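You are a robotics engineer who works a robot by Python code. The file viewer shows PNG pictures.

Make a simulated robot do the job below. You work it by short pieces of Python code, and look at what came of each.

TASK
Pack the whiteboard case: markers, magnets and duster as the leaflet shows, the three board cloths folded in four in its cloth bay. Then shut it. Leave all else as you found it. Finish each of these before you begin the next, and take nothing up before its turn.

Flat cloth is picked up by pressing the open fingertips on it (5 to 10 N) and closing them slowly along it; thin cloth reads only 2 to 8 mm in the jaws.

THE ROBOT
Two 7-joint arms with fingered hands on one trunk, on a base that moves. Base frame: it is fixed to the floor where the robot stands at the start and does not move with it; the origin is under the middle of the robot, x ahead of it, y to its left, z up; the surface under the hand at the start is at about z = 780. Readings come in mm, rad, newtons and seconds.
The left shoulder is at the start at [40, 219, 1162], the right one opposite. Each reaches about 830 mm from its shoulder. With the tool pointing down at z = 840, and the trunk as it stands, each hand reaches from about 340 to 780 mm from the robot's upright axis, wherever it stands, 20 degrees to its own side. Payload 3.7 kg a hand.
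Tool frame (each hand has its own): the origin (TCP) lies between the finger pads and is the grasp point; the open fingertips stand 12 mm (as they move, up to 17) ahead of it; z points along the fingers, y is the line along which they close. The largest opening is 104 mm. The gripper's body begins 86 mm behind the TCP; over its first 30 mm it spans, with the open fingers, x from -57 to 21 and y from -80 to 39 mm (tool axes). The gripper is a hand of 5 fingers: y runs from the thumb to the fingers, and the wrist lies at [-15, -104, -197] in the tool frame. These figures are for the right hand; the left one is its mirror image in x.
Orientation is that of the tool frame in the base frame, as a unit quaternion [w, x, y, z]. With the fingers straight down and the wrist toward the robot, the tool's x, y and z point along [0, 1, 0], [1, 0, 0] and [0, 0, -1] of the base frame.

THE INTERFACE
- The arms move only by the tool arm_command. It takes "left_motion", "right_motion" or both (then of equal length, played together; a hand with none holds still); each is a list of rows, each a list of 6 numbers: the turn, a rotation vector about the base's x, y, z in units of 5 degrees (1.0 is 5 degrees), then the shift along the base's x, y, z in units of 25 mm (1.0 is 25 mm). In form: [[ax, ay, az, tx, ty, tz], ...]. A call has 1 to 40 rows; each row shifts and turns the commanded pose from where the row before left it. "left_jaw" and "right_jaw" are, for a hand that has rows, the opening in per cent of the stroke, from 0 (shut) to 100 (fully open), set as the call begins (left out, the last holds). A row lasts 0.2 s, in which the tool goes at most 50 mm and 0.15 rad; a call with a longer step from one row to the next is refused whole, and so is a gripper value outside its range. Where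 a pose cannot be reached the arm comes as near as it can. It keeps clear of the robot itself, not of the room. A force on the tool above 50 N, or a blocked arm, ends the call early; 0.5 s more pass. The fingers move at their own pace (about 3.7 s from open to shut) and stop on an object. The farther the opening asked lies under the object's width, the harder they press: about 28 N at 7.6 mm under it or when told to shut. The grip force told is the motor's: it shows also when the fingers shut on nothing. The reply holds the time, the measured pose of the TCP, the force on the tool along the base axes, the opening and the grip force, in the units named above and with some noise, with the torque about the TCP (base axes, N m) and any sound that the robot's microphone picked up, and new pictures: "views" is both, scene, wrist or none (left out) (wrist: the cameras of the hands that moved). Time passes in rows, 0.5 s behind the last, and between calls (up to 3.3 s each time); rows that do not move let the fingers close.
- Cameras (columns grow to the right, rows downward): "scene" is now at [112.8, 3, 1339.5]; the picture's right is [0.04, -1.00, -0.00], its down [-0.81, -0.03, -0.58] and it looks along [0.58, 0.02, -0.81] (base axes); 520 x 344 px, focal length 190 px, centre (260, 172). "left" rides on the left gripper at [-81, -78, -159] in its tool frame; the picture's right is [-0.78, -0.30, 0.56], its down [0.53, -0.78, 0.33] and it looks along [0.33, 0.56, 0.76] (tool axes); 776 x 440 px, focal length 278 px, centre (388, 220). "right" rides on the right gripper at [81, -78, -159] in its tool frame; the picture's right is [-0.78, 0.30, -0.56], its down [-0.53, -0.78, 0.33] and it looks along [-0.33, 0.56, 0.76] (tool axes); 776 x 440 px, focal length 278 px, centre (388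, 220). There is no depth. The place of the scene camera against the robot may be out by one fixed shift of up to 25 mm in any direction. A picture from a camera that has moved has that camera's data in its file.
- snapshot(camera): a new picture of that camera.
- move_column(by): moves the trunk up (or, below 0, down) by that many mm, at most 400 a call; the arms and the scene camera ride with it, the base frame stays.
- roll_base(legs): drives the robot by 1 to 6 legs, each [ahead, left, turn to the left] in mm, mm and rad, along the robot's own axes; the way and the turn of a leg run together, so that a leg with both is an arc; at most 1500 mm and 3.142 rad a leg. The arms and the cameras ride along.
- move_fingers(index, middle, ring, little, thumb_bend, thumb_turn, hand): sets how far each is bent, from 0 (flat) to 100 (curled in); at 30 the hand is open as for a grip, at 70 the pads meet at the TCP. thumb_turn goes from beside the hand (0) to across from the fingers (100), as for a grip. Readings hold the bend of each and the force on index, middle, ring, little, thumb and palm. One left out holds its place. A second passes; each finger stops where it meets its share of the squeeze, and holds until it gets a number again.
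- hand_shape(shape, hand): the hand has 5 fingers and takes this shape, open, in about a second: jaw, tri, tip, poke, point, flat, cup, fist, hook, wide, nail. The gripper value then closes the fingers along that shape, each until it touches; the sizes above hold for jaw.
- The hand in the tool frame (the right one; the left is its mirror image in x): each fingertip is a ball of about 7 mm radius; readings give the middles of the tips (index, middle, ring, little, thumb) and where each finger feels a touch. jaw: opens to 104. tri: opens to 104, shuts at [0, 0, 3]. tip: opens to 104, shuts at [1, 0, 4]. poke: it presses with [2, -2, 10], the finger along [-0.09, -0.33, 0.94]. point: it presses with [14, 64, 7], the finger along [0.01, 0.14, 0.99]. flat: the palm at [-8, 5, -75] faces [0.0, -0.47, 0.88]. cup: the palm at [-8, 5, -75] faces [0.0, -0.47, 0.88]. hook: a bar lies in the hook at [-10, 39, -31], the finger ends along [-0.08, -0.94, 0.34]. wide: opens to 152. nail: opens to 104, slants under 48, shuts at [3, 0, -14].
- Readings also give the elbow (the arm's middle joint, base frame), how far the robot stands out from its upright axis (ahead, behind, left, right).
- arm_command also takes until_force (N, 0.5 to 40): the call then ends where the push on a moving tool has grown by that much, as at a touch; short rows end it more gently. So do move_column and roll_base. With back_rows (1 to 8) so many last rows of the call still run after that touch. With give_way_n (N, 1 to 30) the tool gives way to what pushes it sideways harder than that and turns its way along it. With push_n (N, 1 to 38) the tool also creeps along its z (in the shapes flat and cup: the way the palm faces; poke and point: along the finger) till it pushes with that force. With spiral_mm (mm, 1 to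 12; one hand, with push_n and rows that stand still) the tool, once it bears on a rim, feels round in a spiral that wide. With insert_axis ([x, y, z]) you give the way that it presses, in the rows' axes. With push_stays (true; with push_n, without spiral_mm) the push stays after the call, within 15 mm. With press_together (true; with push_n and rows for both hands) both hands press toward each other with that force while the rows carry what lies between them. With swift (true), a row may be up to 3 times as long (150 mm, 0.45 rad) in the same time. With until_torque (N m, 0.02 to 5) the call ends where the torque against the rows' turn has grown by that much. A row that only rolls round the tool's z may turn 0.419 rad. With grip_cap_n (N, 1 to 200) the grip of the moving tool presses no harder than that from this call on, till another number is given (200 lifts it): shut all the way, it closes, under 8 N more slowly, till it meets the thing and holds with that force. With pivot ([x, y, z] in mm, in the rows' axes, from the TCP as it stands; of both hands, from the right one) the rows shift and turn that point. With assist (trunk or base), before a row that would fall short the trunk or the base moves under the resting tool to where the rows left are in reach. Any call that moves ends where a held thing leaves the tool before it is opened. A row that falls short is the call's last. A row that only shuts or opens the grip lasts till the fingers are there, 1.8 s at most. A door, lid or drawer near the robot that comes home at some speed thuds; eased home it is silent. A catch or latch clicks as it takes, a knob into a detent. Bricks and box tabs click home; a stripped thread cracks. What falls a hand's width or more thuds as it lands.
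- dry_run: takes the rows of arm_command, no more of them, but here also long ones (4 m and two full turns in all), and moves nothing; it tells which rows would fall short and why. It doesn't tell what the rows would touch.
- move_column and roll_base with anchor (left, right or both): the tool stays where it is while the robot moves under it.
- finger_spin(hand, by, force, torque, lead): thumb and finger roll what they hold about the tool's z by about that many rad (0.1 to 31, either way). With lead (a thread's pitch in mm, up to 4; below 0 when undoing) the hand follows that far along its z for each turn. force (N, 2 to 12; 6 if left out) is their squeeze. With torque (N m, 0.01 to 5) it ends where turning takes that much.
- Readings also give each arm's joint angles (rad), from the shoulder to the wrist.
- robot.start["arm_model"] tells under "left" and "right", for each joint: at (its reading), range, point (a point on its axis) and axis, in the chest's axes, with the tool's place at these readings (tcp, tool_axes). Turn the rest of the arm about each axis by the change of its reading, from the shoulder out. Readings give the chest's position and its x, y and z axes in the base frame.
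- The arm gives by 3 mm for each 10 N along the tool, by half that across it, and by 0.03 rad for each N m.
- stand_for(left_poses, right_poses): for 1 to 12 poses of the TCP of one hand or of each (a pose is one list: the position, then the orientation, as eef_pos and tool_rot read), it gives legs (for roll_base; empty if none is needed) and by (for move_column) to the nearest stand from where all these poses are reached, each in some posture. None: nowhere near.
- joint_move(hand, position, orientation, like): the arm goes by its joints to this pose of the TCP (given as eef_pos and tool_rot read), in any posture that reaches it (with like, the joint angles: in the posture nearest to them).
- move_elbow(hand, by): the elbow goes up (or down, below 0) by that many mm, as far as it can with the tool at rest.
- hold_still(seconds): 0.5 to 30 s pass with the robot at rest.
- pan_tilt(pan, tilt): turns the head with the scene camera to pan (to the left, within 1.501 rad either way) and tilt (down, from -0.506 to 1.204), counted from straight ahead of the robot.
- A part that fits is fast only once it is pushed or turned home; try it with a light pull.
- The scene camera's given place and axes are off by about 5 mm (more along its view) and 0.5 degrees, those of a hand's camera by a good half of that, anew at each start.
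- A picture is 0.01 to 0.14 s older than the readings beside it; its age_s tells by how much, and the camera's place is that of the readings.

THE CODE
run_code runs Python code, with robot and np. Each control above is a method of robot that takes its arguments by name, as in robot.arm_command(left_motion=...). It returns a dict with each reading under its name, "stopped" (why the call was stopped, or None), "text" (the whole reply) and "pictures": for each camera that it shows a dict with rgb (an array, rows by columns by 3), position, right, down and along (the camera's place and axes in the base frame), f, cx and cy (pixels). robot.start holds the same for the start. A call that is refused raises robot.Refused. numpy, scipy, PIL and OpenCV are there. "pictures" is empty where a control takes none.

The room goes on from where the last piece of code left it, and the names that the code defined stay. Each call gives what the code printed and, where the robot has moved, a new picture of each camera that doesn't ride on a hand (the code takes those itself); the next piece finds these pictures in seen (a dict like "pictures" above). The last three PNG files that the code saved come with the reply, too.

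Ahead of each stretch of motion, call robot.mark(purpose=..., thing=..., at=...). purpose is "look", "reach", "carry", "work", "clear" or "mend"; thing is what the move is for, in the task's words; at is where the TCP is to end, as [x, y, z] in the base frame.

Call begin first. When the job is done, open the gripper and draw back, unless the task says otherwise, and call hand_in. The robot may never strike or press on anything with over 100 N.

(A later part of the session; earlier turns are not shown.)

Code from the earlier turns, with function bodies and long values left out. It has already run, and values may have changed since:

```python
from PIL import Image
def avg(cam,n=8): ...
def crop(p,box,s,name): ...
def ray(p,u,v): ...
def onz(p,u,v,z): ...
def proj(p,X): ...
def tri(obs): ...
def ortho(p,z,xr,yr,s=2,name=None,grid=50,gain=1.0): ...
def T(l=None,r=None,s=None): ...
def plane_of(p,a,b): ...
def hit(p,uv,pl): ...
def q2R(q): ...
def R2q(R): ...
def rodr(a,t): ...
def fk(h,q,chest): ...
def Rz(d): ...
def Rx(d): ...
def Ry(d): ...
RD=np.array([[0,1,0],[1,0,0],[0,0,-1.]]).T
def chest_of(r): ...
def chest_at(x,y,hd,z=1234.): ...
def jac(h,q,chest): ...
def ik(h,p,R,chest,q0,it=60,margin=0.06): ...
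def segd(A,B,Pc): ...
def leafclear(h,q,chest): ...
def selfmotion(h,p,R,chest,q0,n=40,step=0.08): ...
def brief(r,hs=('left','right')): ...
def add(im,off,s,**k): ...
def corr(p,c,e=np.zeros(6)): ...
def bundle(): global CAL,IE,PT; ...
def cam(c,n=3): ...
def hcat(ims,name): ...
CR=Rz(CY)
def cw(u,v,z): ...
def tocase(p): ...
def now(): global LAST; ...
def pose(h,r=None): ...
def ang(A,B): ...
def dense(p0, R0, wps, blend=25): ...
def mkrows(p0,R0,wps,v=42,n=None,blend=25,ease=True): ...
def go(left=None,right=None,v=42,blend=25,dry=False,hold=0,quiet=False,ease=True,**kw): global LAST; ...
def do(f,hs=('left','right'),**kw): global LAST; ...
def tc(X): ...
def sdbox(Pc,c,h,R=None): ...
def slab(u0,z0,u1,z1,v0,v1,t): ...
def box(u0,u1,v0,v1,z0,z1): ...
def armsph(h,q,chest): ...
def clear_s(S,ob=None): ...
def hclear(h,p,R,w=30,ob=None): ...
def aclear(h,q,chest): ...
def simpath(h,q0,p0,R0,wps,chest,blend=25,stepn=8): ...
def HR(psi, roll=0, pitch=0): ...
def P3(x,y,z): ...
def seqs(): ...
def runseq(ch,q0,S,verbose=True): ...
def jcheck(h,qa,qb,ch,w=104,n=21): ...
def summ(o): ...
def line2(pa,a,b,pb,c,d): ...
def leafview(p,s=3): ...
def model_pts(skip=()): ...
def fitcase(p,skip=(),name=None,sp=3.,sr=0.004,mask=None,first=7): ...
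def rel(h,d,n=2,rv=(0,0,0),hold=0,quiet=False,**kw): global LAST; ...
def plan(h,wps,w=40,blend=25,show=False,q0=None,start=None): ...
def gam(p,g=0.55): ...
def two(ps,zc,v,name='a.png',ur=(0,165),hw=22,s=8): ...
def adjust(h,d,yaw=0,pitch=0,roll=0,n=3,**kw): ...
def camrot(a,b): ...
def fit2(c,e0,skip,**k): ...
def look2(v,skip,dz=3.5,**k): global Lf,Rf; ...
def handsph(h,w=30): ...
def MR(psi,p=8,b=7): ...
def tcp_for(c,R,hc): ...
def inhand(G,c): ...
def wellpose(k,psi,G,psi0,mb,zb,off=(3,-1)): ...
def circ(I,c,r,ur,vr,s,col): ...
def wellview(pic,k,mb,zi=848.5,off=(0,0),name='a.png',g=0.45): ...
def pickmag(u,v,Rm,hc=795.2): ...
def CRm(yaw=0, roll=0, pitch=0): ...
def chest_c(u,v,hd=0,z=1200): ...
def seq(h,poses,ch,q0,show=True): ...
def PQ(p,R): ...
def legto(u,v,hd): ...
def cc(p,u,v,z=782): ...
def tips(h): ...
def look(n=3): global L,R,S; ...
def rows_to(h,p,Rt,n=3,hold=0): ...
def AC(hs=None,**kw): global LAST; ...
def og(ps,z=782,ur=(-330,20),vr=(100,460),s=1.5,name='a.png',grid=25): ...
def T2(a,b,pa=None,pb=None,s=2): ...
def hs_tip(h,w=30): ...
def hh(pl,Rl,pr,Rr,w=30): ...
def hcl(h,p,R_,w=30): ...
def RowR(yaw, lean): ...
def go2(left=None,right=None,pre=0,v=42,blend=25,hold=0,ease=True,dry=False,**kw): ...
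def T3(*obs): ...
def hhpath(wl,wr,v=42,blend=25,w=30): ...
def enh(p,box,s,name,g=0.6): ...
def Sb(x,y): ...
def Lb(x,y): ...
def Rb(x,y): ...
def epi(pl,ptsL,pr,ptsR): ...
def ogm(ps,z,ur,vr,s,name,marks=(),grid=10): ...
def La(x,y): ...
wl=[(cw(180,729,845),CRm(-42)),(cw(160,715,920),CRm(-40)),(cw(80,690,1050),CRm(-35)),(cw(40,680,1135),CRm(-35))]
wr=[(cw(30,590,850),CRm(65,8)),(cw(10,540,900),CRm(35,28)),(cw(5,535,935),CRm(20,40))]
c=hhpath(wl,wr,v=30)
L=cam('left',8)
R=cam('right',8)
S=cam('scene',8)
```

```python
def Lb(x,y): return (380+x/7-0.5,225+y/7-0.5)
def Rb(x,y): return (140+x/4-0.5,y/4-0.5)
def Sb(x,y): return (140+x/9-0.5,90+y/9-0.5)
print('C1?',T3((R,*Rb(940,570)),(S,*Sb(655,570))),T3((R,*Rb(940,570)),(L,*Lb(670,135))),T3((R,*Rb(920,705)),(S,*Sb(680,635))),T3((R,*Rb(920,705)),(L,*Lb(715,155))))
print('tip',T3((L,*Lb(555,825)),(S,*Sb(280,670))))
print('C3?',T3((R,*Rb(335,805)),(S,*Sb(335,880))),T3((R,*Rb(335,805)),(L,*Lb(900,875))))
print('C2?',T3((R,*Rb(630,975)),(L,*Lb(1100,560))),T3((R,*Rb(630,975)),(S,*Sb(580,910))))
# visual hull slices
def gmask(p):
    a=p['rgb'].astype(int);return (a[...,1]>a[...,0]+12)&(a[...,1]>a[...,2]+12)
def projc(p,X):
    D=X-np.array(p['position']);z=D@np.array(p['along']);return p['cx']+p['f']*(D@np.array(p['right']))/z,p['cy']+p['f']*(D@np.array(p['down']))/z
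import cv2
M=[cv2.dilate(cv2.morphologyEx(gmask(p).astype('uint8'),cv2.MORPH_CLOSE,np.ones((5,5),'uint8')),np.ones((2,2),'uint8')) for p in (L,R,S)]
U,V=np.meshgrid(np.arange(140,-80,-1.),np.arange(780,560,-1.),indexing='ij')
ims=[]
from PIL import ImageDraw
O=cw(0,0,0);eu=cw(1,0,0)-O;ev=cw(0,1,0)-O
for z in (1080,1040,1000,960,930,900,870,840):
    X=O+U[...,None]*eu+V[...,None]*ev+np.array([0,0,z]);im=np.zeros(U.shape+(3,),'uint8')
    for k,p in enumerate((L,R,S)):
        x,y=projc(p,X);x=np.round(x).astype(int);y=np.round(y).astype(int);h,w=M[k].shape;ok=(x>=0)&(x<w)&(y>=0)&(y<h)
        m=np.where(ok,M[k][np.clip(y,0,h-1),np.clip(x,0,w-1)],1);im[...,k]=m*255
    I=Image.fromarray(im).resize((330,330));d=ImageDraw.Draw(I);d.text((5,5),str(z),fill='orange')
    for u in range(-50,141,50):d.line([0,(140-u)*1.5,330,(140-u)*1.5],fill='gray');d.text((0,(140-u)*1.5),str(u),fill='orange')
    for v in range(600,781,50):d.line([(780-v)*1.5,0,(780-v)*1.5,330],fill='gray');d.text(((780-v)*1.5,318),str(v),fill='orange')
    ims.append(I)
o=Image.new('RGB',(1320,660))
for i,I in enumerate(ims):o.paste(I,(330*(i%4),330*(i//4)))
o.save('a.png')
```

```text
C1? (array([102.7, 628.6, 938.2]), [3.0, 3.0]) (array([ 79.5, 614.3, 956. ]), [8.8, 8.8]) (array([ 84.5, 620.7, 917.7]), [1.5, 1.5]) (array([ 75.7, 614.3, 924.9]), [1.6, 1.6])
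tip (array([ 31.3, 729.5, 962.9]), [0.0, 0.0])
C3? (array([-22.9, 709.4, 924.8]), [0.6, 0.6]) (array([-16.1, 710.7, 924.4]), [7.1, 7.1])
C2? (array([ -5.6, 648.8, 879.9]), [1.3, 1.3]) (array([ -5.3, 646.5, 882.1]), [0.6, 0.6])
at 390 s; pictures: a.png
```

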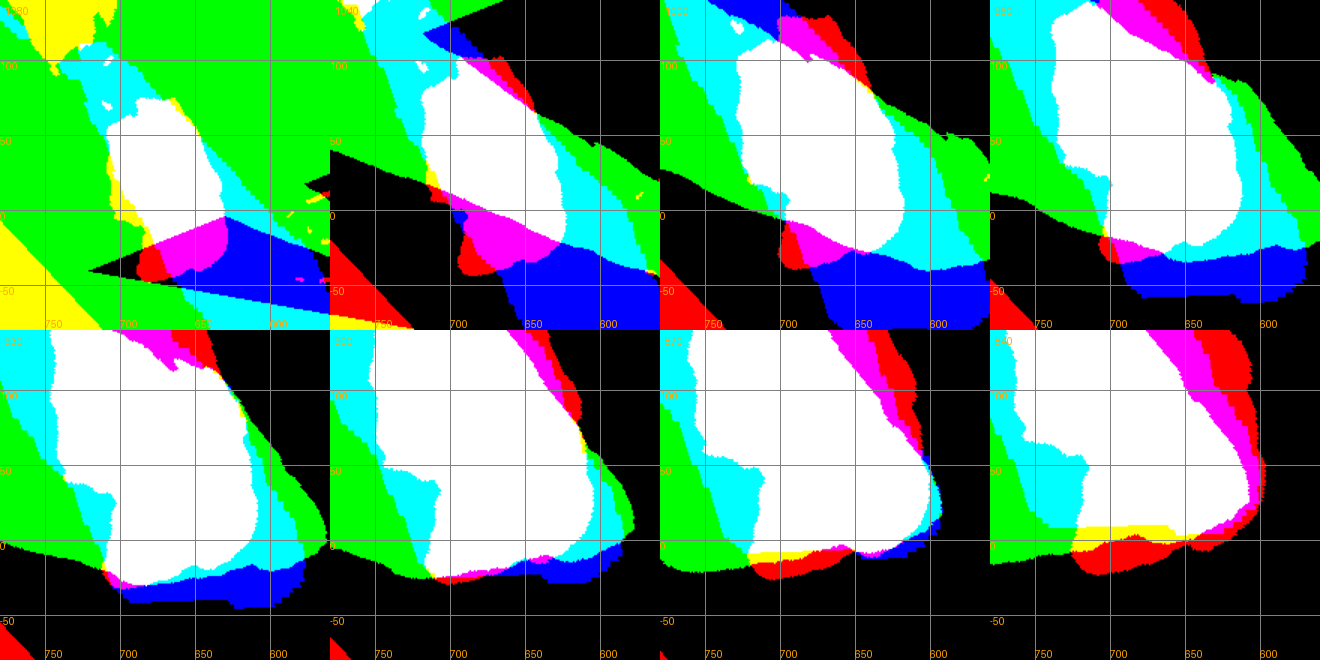

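```python
wl=[(cw(30,685,1135),CRm(-105))]
plan('left',wl)
robot.mark(purpose='work',thing='green board cloth',at=list(cw(30,685,1135)))
r=AC(left_motion=rows_to('left',wl[0][0],wl[0][1],11,3))
look(6)
enh(R,(140,0,420,300),3.5,'c.png',g=1.0);enh(S,(140,90,260,210),9,'a.png',g=1.0);enh(L,(370,190,600,390),5.5,'b.png',g=1.0)
```

```text
left fail 0 arm (208.3, 'wallB', 17) hand (239.2, 'wallB', 9) @9/42 lim 0.36 j6 jump 0.04 min|q6| 1.24 q [1.7, 0.92, -1.31, 1.53, 2.24, -1.65, -1.06] elbow [ 485.  952. 1227.]
t=393.3 stopped=None base=[189.1, 522.2, -0.114] chest=[191.9, 522.0, 1193.9]
 left pos=[645.8, 688.2, 1134.9] F=[0.4, 0.4, -0.4] w=0.0 gf=10.2 ff=[0.1, 0.0, 0.0, 0.0, 0.1, 0.0] elbow=[484.0, 951.0, 1227.0] q=[1.702, 0.925, -1.306, 1.541, 2.241, -1.653, -1.054]
 extra: {'left_mean force': [0.2, 0.48, -0.45], 'right_mean force': [0.5, 0.28, 0.81], "left joints allow a turn about the tool's z of": [1.745, -4.189]}
at 395 s; pictures: scene, c.png, a.png, b.png
```

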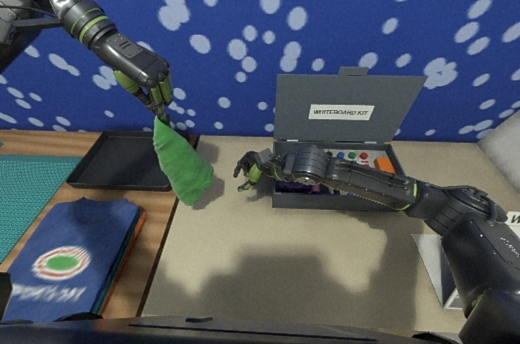

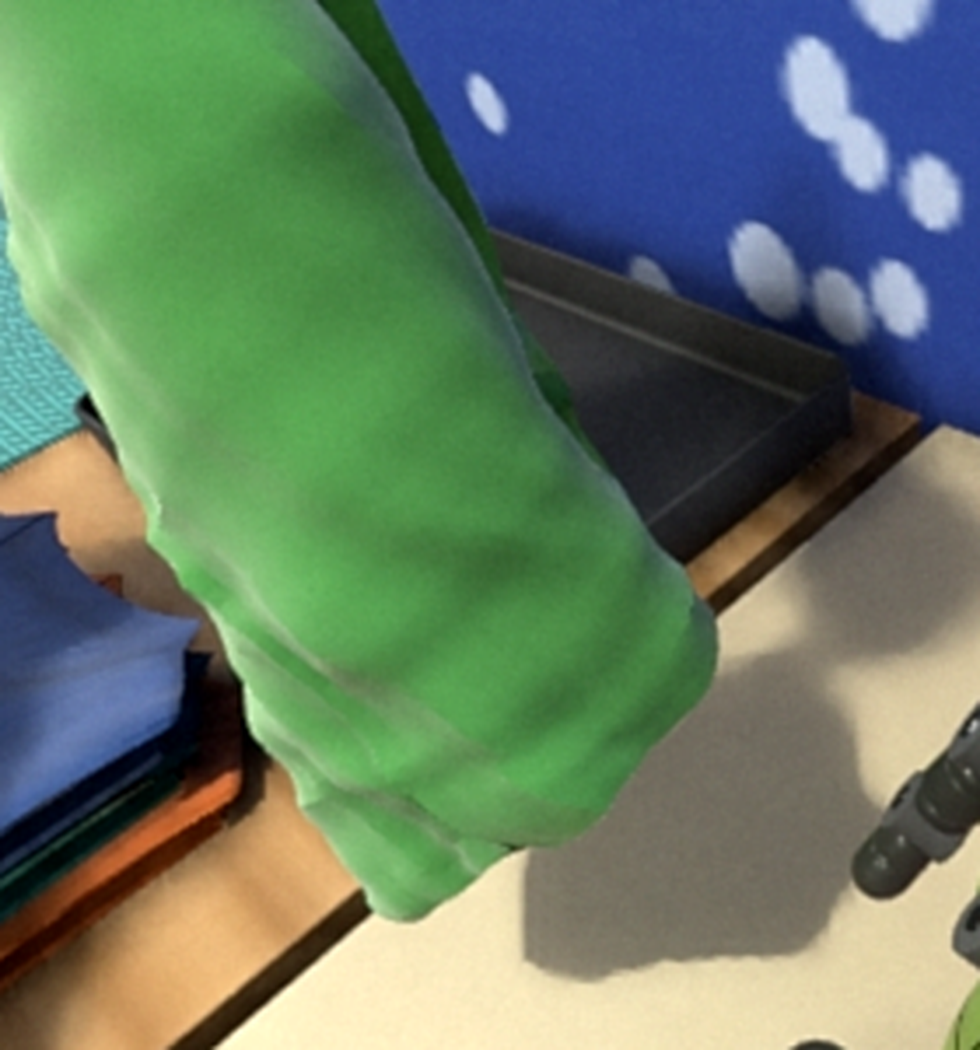

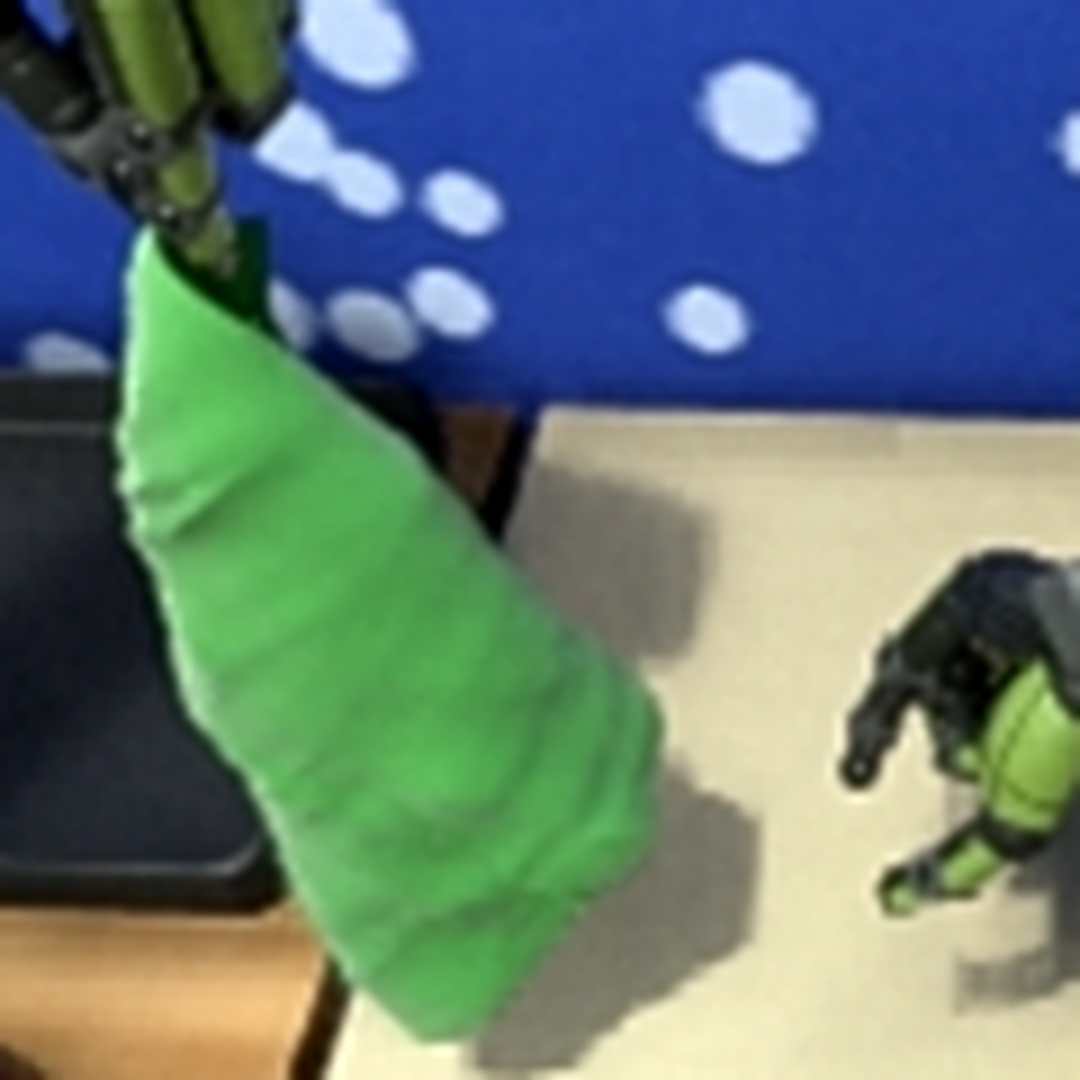

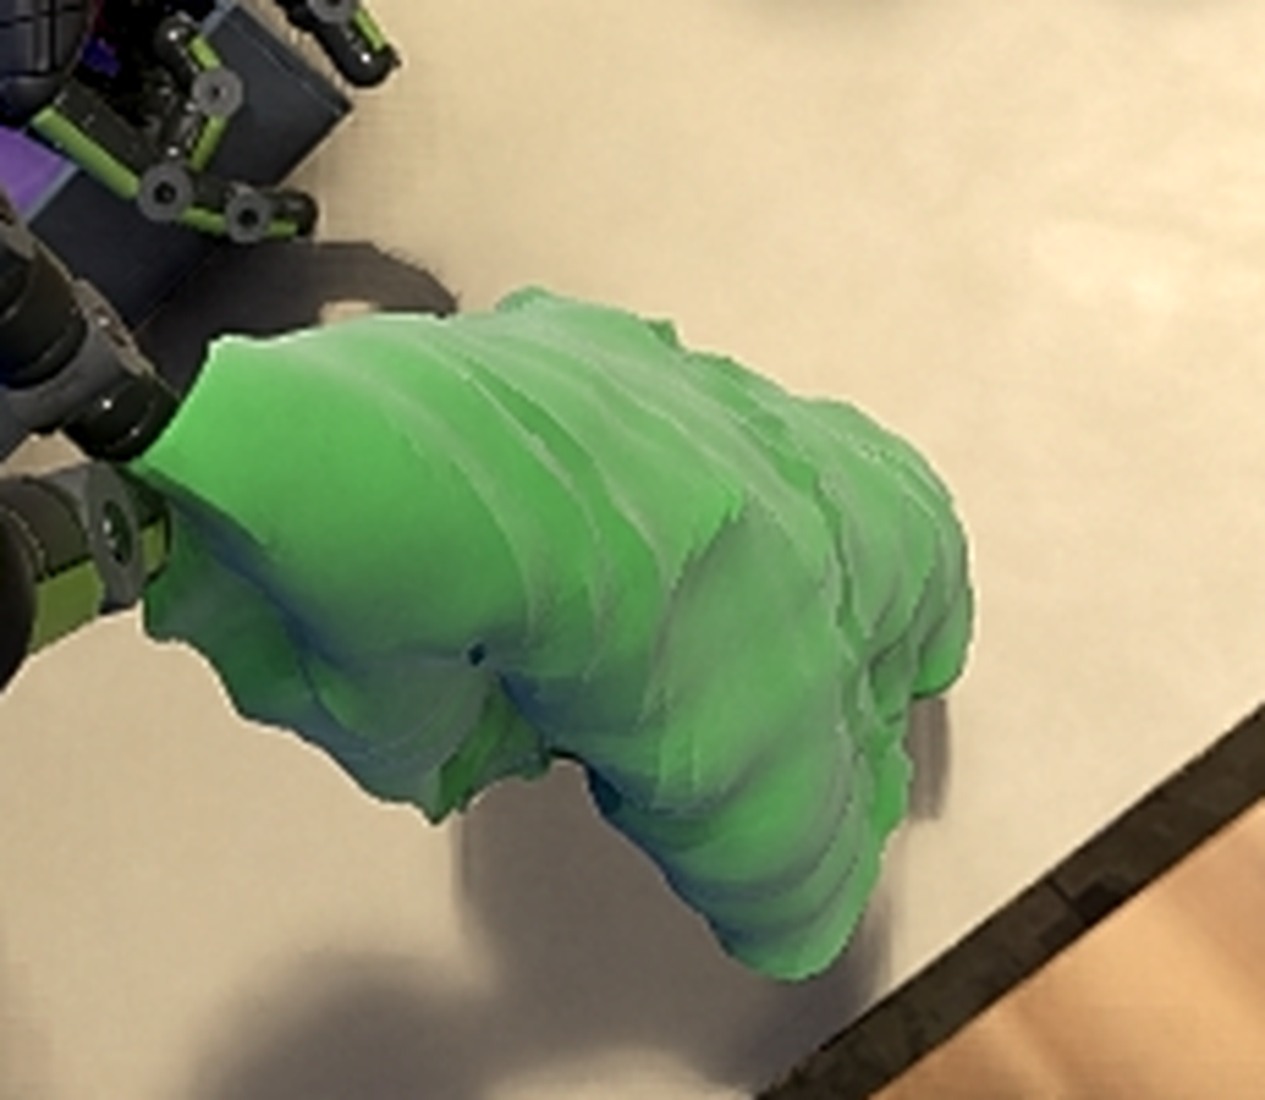

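```python
def Lb(x,y): return (370+x/5.5-0.5,190+y/5.5-0.5)
def Rb(x,y): return (140+x/3.5-0.5,y/3.5-0.5)
def Sb(x,y): return (140+x/9-0.5,90+y/9-0.5)
P0=tc(pose('left')[0])
outR=[Rb(*p) for p in [(330,0),(420,160),(520,350),(560,440),(640,530),(700,590),(718,650),(700,700),(650,760),(600,830),(510,850),(410,920),(370,905)]]
outS=[Sb(*p) for p in [(270,330),(410,440),(560,610),(640,680),(662,730),(655,830),(580,920),(480,1035),(430,1040)]]
outL=[Lb(*p) for p in [(215,340),(380,315),(470,315),(500,300),(530,287),(600,310),(670,325),(680,350),(800,400),(850,402),(940,480),(972,600),(950,685)]]
print('S-R')
for o in epi(S,outS,R,outR):print(o,round(np.linalg.norm(np.array(o[0])-P0)))
print('L-R')
for o in epi(L,outL,R,outR):print(o,round(np.linalg.norm(np.array(o[0])-P0)))
print(tc(L['position']),tc(R['position']))
enh(R,(270,120,370,270),8,'c.png',g=0.8)
```

```text
S-R
([71.7, 708.5, 1057.9], 5.9, 0) 91
([44.9, 662.2, 1050.9], 0.2, 10) 88
([45.6, 639.1, 978.5], 0.2, 58) 163
([55.3, 626.2, 930.8], 0.1, 95) 214
([38.8, 616.8, 925.9], 0.2, 116) 220
([1.7, 613.0, 921.6], 0.0, 146) 227
([-29.4, 632.0, 916.6], 0.1, 173) 232
([-42.5, 677.8, 862.8], 2.2, 183) 282
([-43.1, 695.8, 854.8], 0.1, 193) 290
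L-R
([31.1, 634.1, 1054.3], 0.0, 14) 95
([19.2, 598.2, 948.4], 0.2, 123) 206
([3.8, 607.0, 931.2], 0.1, 142) 219
([-3.8, 607.9, 927.4], 0.1, 149) 223
([-11.9, 612.2, 929.8], 0.1, 157) 221
([-19.4, 625.8, 921.8], 0.4, 166) 226
([-28.9, 636.6, 910.9], 0.2, 173) 236
([-26.3, 640.9, 905.3], 0.0, 172) 240
([-37.9, 662.6, 882.1], 0.1, 180) 263
([-45.7, 671.9, 885.7], 0.1, 197) 261
([-46.2, 693.7, 863.3], 1.2, 199) 282
([-31.2, 712.1, 822.3], 0.6, 179) 320
([-11.7, 721.9, 806.9], 0.2, 172) 333
[ -27.7  781.  1294.3] [ -56.   472.8 1109.6]
at 395 s; pictures: c.png
```

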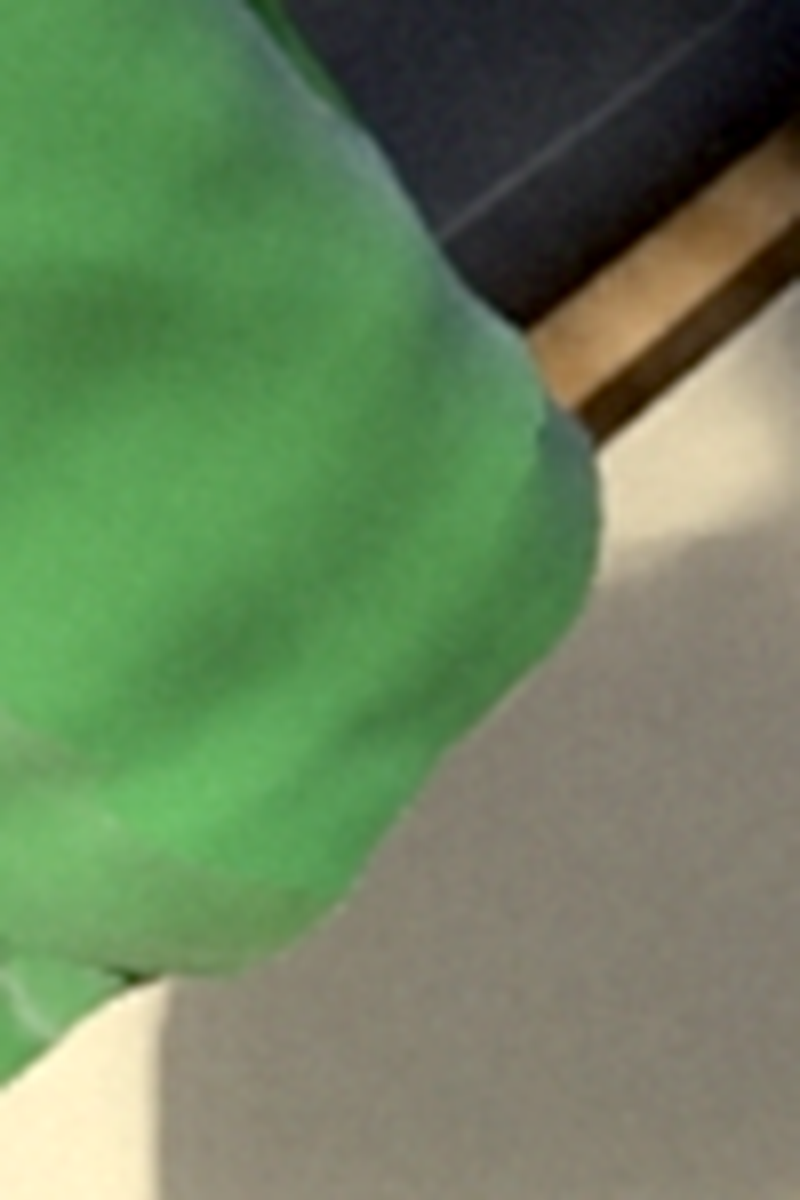

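```python
for yaw,p in((-150,(20,690,1135)),(-165,(10,690,1135)),(-150,(0,690,1110)),(-165,(0,690,1110))):
    plan('left',[(cw(*p),CRm(yaw))])
print(robot.dry_run(left_motion=rows_to('left',cw(10,690,1135),CRm(-160),10,0))['text'])
```

```text
left fail 0 arm (164.0, 'wallB', 17) hand (210.0, 'wallB', 0) @26/27 lim 0.01 j6 jump 0.05 min|q6| 1.65 q [1.86, 0.72, -1.58, 1.33, 2.39, -2.0, -1.77] elbow [ 516.  902. 1264.]
left fail 0 arm (167.5, 'wallB', 17) hand (214.7, 'wallB', 0) @28/36 lim 0.01 j6 jump 0.04 min|q6| 1.65 q [2.04, 0.66, -1.89, 1.36, 2.48, -2.0, -2.09] elbow [ 510.  887. 1307.]
left fail 0 arm (182.1, 'wallB', 17) hand (228.7, 'wallB', 0) @19/27 lim 0.01 j6 jump 0.03 min|q6| 1.65 q [1.69, 0.78, -1.38, 1.47, 2.3, -2.0, -1.67] elbow [ 513.  918. 1225.]
left fail 0 arm (174.9, 'wallB', 17) hand (222.3, 'wallB', 0) @23/36 lim 0.01 j6 jump 0.04 min|q6| 1.65 q [1.9, 0.72, -1.71, 1.45, 2.39, -2.0, -1.99] elbow [ 514.  901. 1272.]
every row is in reach
left fingertips at the last pose, as now bent (base frame): [[624.0, 698.0, 1131.0], [632.0, 688.0, 1194.0], [636.0, 673.0, 1201.0], [641.0, 662.0, 1205.0], [636.0, 693.0, 1132.0]]
at 395 s; pictures: scene
```

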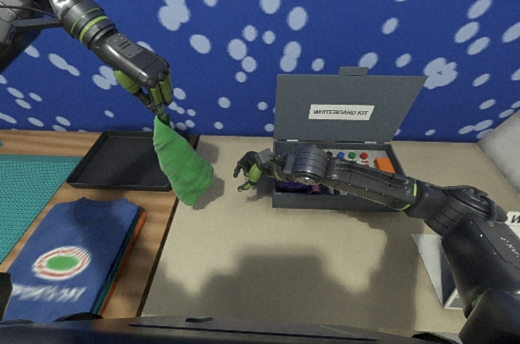

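```python
for yaw,lean in((-150,15),(-160,25),(-170,30)):
    Rw=CR@Rx(-lean*0.5)@Ry(-lean*0.87)@Rz(yaw)@RD
    plan('left',[(cw(15,690,1130),Rw)])
```

```text
left fail 0 arm (206.5, 'wallB', 17) hand (239.3, 'wallB', 0) @0/28 lim 0.12 j6 jump 0.03 min|q6| 1.65 q [1.66, 0.88, -1.23, 1.57, 2.22, -1.89, -1.74] elbow [ 495.  941. 1220.]
left fail 0 arm (207.8, 'wallB', 17) hand (239.3, 'wallB', 0) @0/35 lim 0.18 j6 jump 0.03 min|q6| 1.65 q [1.65, 0.94, -1.19, 1.69, 2.16, -1.83, -1.91] elbow [ 482.  956. 1217.]
left fail 0 arm (207.8, 'wallB', 17) hand (239.3, 'wallB', 0) @0/41 lim 0.17 j6 jump 0.03 min|q6| 1.65 q [1.65, 0.95, -1.18, 1.75, 2.1, -1.83, -2.04] elbow [ 478.  960. 1218.]
at 395 s; pictures: none, as the robot has not moved
```

```python
def RLn(yaw,lean): return CR@Rx(-lean*0.5)@Ry(-lean*0.87)@Rz(yaw)@RD
robot.mark(purpose='work',thing='green board cloth',at=list(cw(15,690,1130)))
r=AC(left_motion=rows_to('left',cw(15,690,1130),RLn(-160,22),10,3))
look(6)
enh(R,(140,0,420,300),3.5,'c.png',g=1.0);enh(S,(130,90,260,220),8,'a.png',g=1.0);enh(L,(370,160,620,400),5,'b.png',g=1.0)
```

```text
t=397.8 stopped=None base=[189.2, 522.2, -0.114] chest=[191.9, 521.8, 1195.4]
 left pos=[632.1, 696.2, 1129.9] F=[0.1, 0.4, -0.5] w=0.0 gf=9.9 ff=[0.1, 0.1, 0.0, 0.1, 0.0, 0.0] elbow=[487.0, 949.0, 1221.1] q=[1.655, 0.913, -1.201, 1.665, 2.169, -1.876, -1.894]
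 extra: {'left_mean force': [0.13, 0.41, -0.49], 'right_mean force': [0.48, 0.36, 0.59], "left joints allow a turn about the tool's z of": [1.396, -4.363]}
at 400 s; pictures: scene, c.png, a.png, b.png
```

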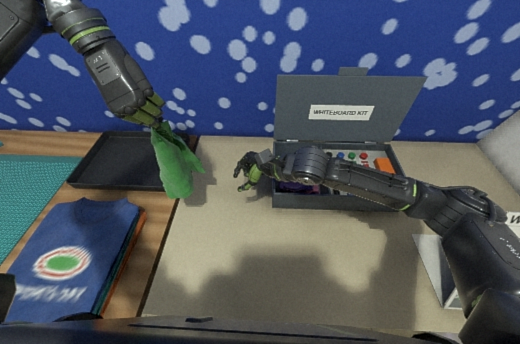

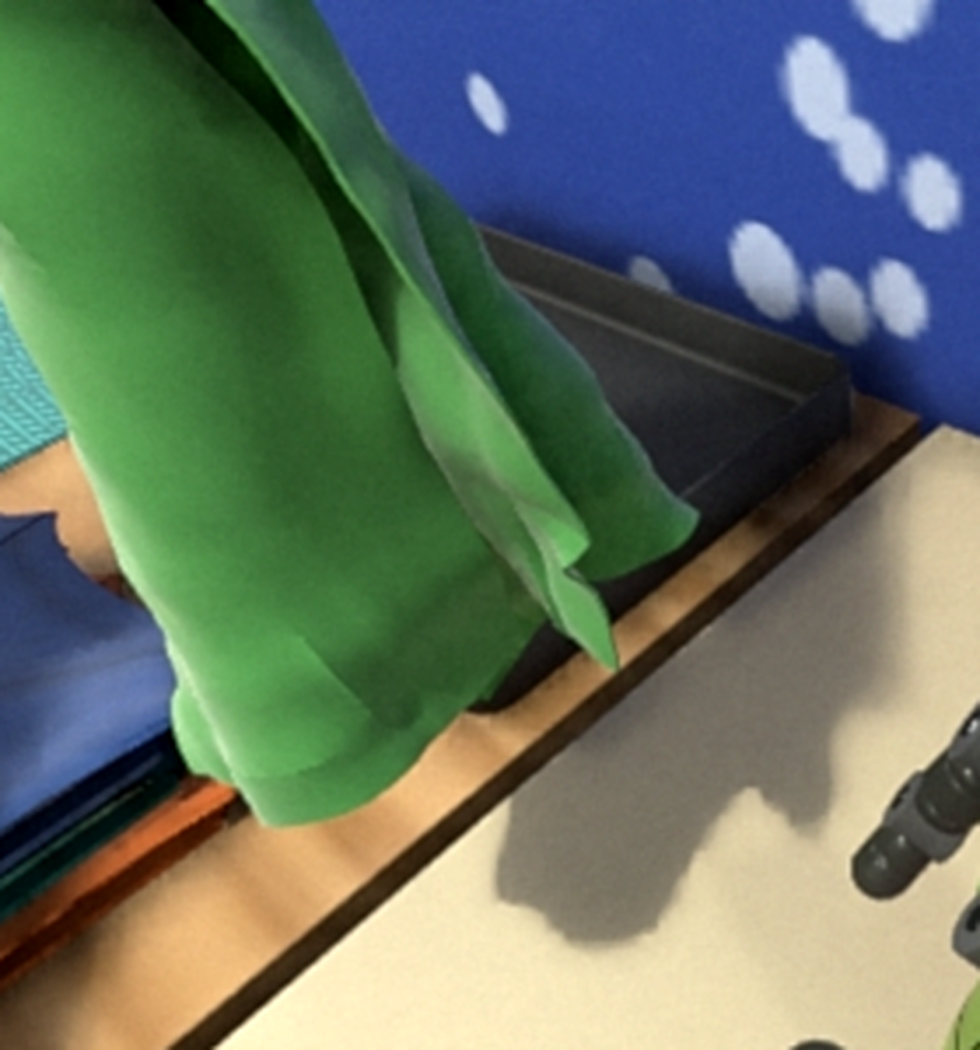

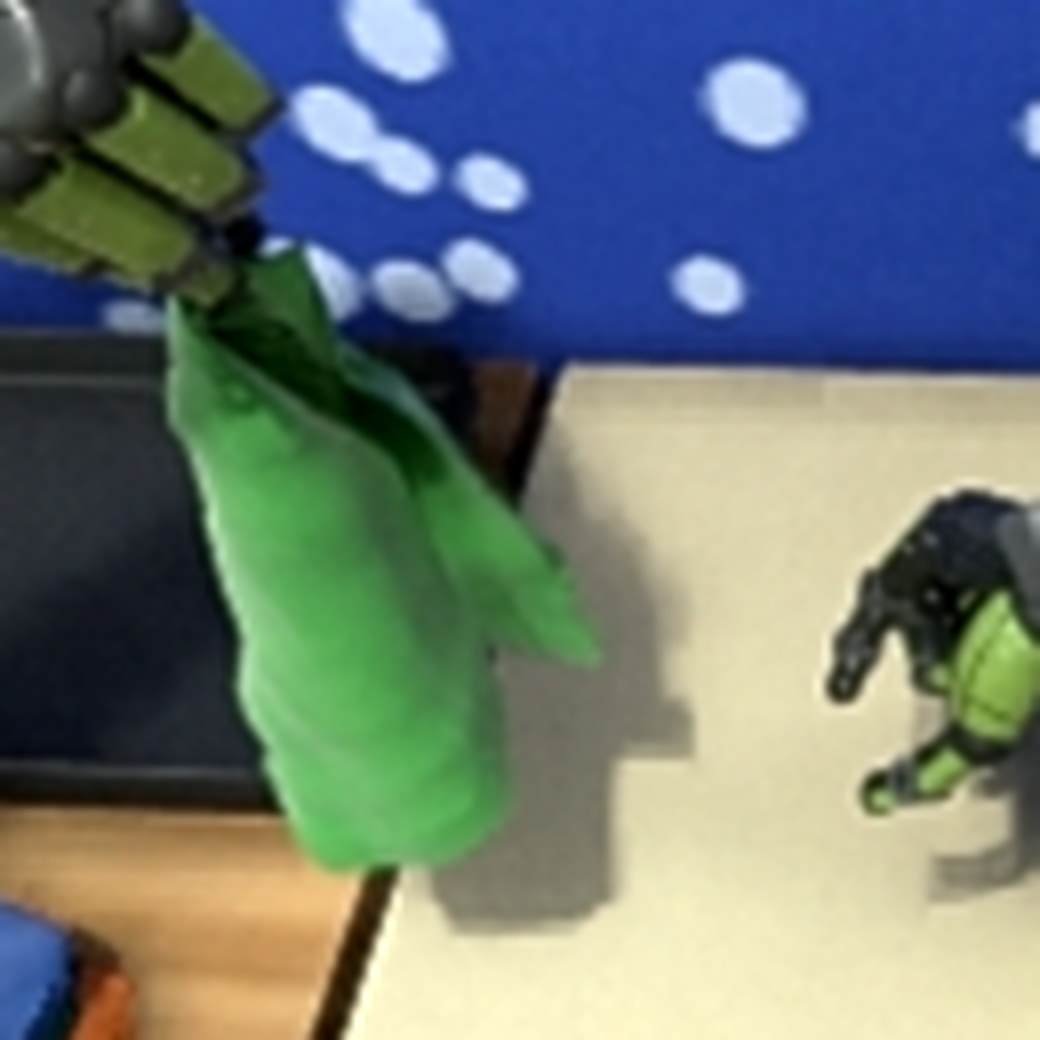

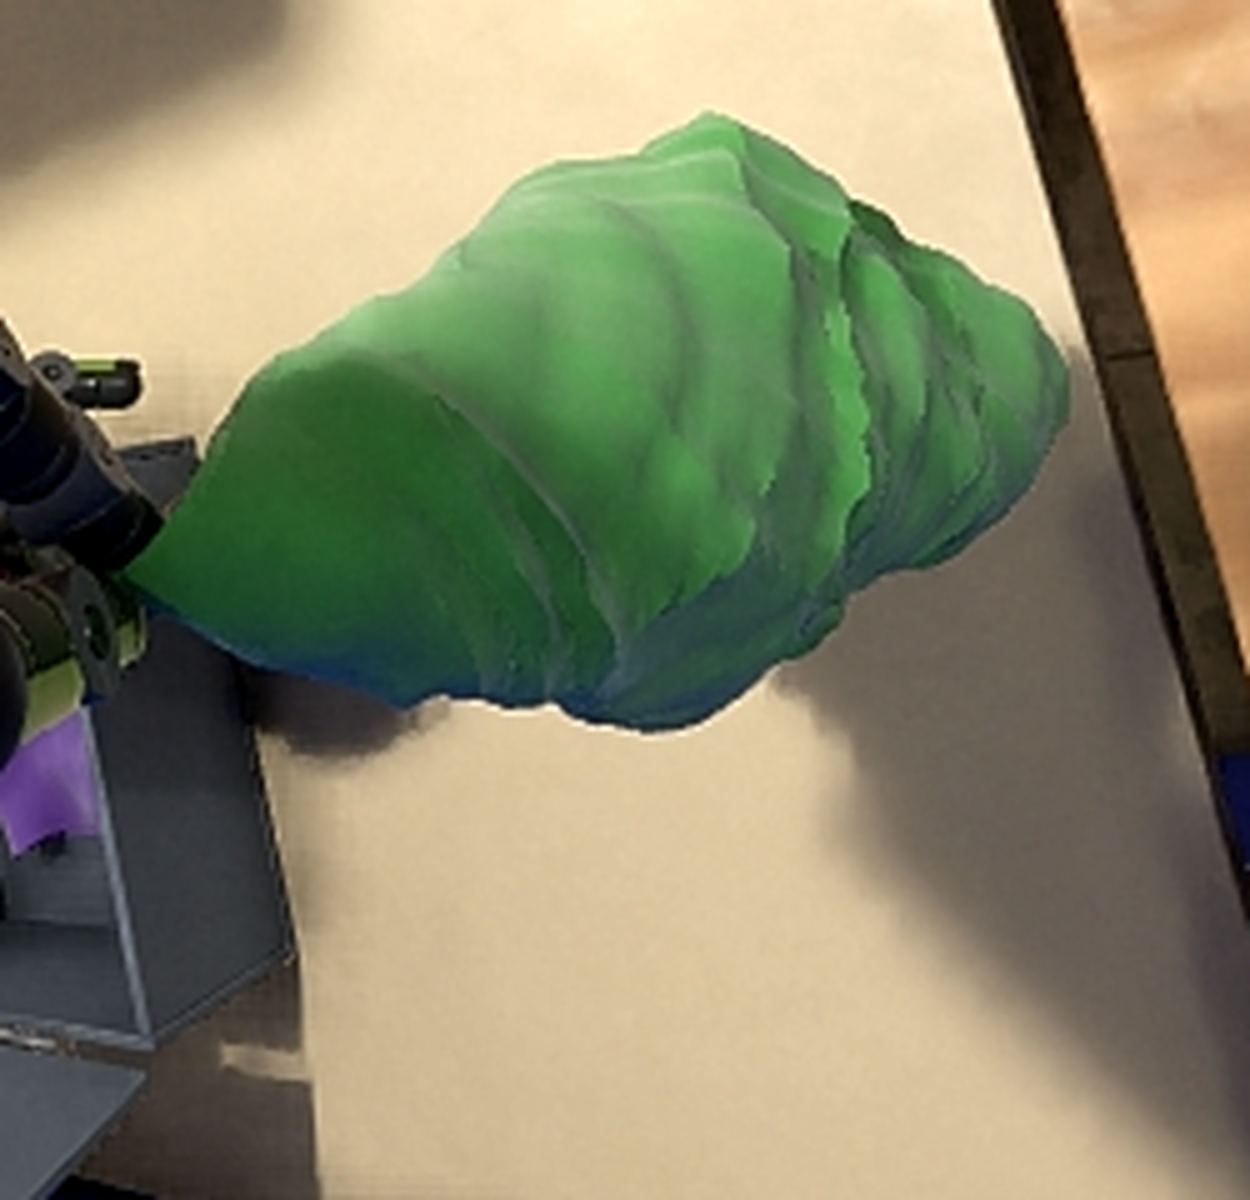

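```python
S=cam('scene',12);R=cam('right',10)
enh(R,(240,90,350,210),9,'c.png',g=0.9);enh(S,(165,125,220,190),16,'a.png',g=0.9)
def Rb(x,y): return (140+x/3.5-0.5,y/3.5-0.5)
def Sb(x,y): return (130+x/8-0.5,90+y/8-0.5)
P0=tc(pose('left')[0])
X=T3((R,*Rb(615,668)),(S,*Sb(600,662)));print(X,np.linalg.norm(X[0]-P0))
up=[Rb(*p) for p in [(615,668),(605,620),(570,570),(588,545),(560,495),(480,370),(400,250),(300,100),(230,15)]]
for o in epi(S,[Sb(*p) for p in [(585,615),(562,570),(520,515),(460,450),(410,390)]],R,up):print('up',o)
lo=[Rb(*p) for p in [(615,668),(560,630),(500,550),(440,460),(400,375),(395,300)]]
for o in epi(S,[Sb(*p) for p in [(570,660),(530,652),(495,640)]],R,lo):print('lo',o)
print('other',T3((R,*Rb(697,515)),(S,*Sb(562,560))))
# calibrate S against R using right fingertips
print(tips('right')[[0,4]],[projc(S,cw(*t)) for t in tips('right')[[0,4]]],Sb(842,685),Sb(880,795))
```

```text
(array([ 32.8, 641.8, 927. ]), [0.9, 0.9]) 209.37952083987952
up ([33.7, 640.7, 953.1], 0.1, 36)
up ([40.2, 645.9, 970.6], 0.0, 89)
up ([36.2, 650.2, 1004.1], 0.1, 121)
up ([32.3, 658.2, 1039.0], 0.0, 157)
up ([27.5, 662.8, 1067.9], 1.1, 199)
lo ([38.6, 656.4, 917.9], 0.0, 9)
lo ([36.6, 669.3, 925.1], 0.1, 41)
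lo ([40.5, 683.0, 926.9], 0.1, 57)
other (array([ 90.1, 670.2, 921.8]), [4.4, 4.4])
[[ 25.6 545.6 931.6]
 [-19.7 528.  932.7]] [(np.float64(236.04510408482417), np.float64(173.9591032480307)), (np.float64(240.43540227486704), np.float64(187.2232415144802))] (234.75, 175.125) (239.5, 188.875)
at 400 s; pictures: c.png, a.png
```

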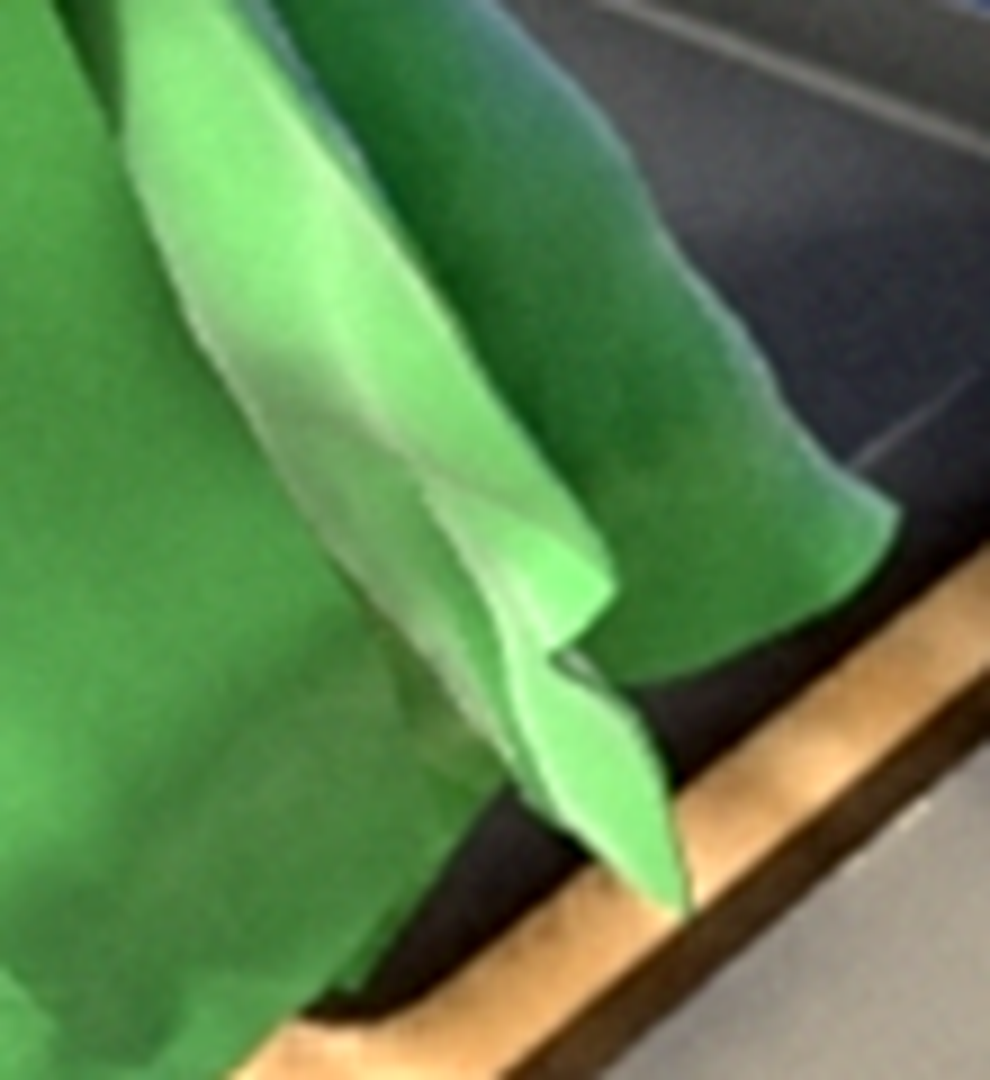

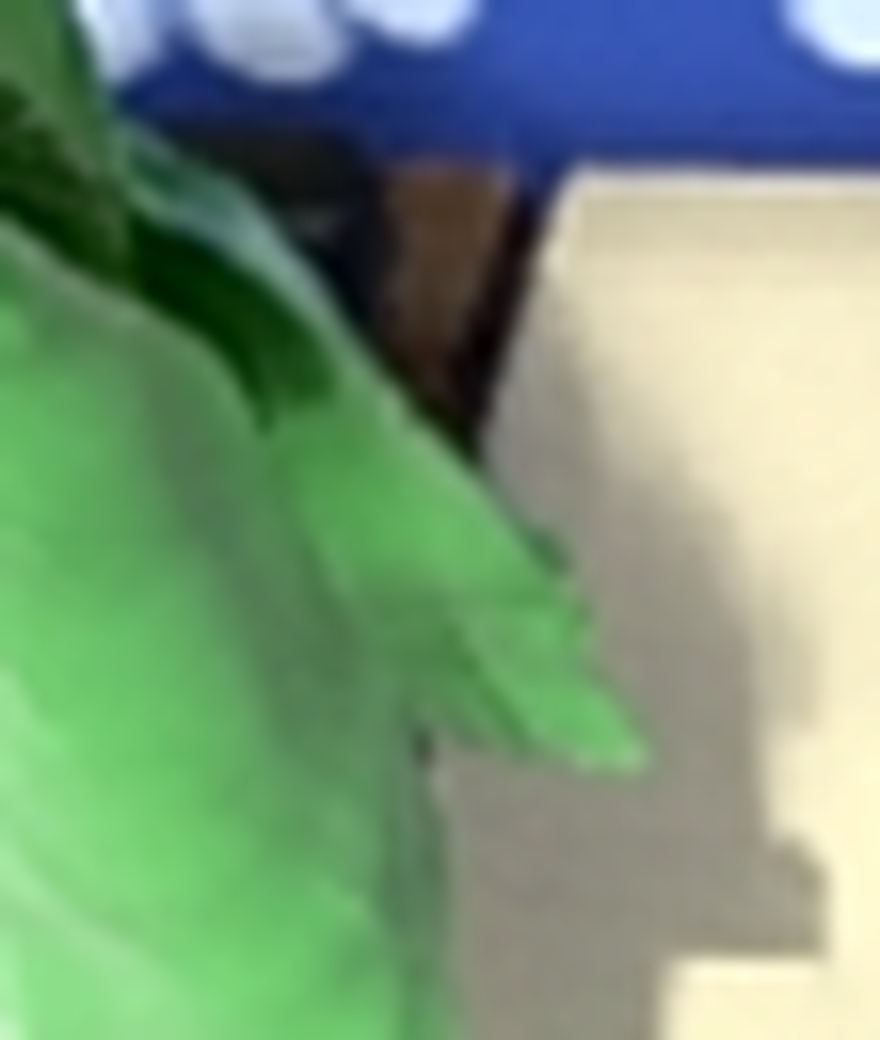

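```python
RG=CRm(8,50)
wr=[(cw(28,585,942),RG),(cw(34,615,942),RG)]
q=plan('right',wr);plan('right',[(cw(35,652,941),RG)],q0=q,start=wr[-1])
print(hh(*pose('left'),cw(35,652,941),RG,30))
robot.mark(purpose='reach',thing='green board cloth',at=list(cw(35,652,941)))
r=go2(None,wr,v=25,hold=1)
print(tips('right')[[0,4]])
look(6)
enh(S,(165,130,245,200),13,'a.png',g=0.9)
```

```text
right fail 0 arm (41.0, 'leaf', 8) hand (74.9, 'lwall', 23) @0/14 lim 0.51 j4 jump 0.04 min|q6| 0.82 q [0.85, 0.32, -1.21, 1.86, 0.48, -0.87, 1.62] elbow [428. 192. 998.]
right fail 0 arm (113.1, 'leaf', 8) hand (110.2, 'lwall', 3) @0/5 lim 0.61 j2 jump 0.03 min|q6| 0.87 q [0.85, 0.2, -1.23, 1.77, 0.43, -0.89, 1.63] elbow [439. 227. 995.]
(69.2, 19, 22)
t=402.0 stopped=None base=[189.2, 522.2, -0.114] chest=[191.9, 522.5, 1194.3]
 right pos=[642.5, 619.8, 942.1] F=[0.2, 0.7, 1.1] w=31.8 gf=0.1 ff=[0.0, 0.0, 0.0, 0.0, 0.0, 0.0] elbow=[428.0, 190.8, 997.9] q=[0.85, 0.321, -1.216, 1.873, 0.466, -0.881, 1.628]
 extra: {"right joints allow a turn about the tool's z of": [2.269, -5.411]}
[[ 57.1 622.3 939.1]
 [  9.1 614.8 939.7]]
at 402 s; pictures: scene, l.png, r.png, a.png
```

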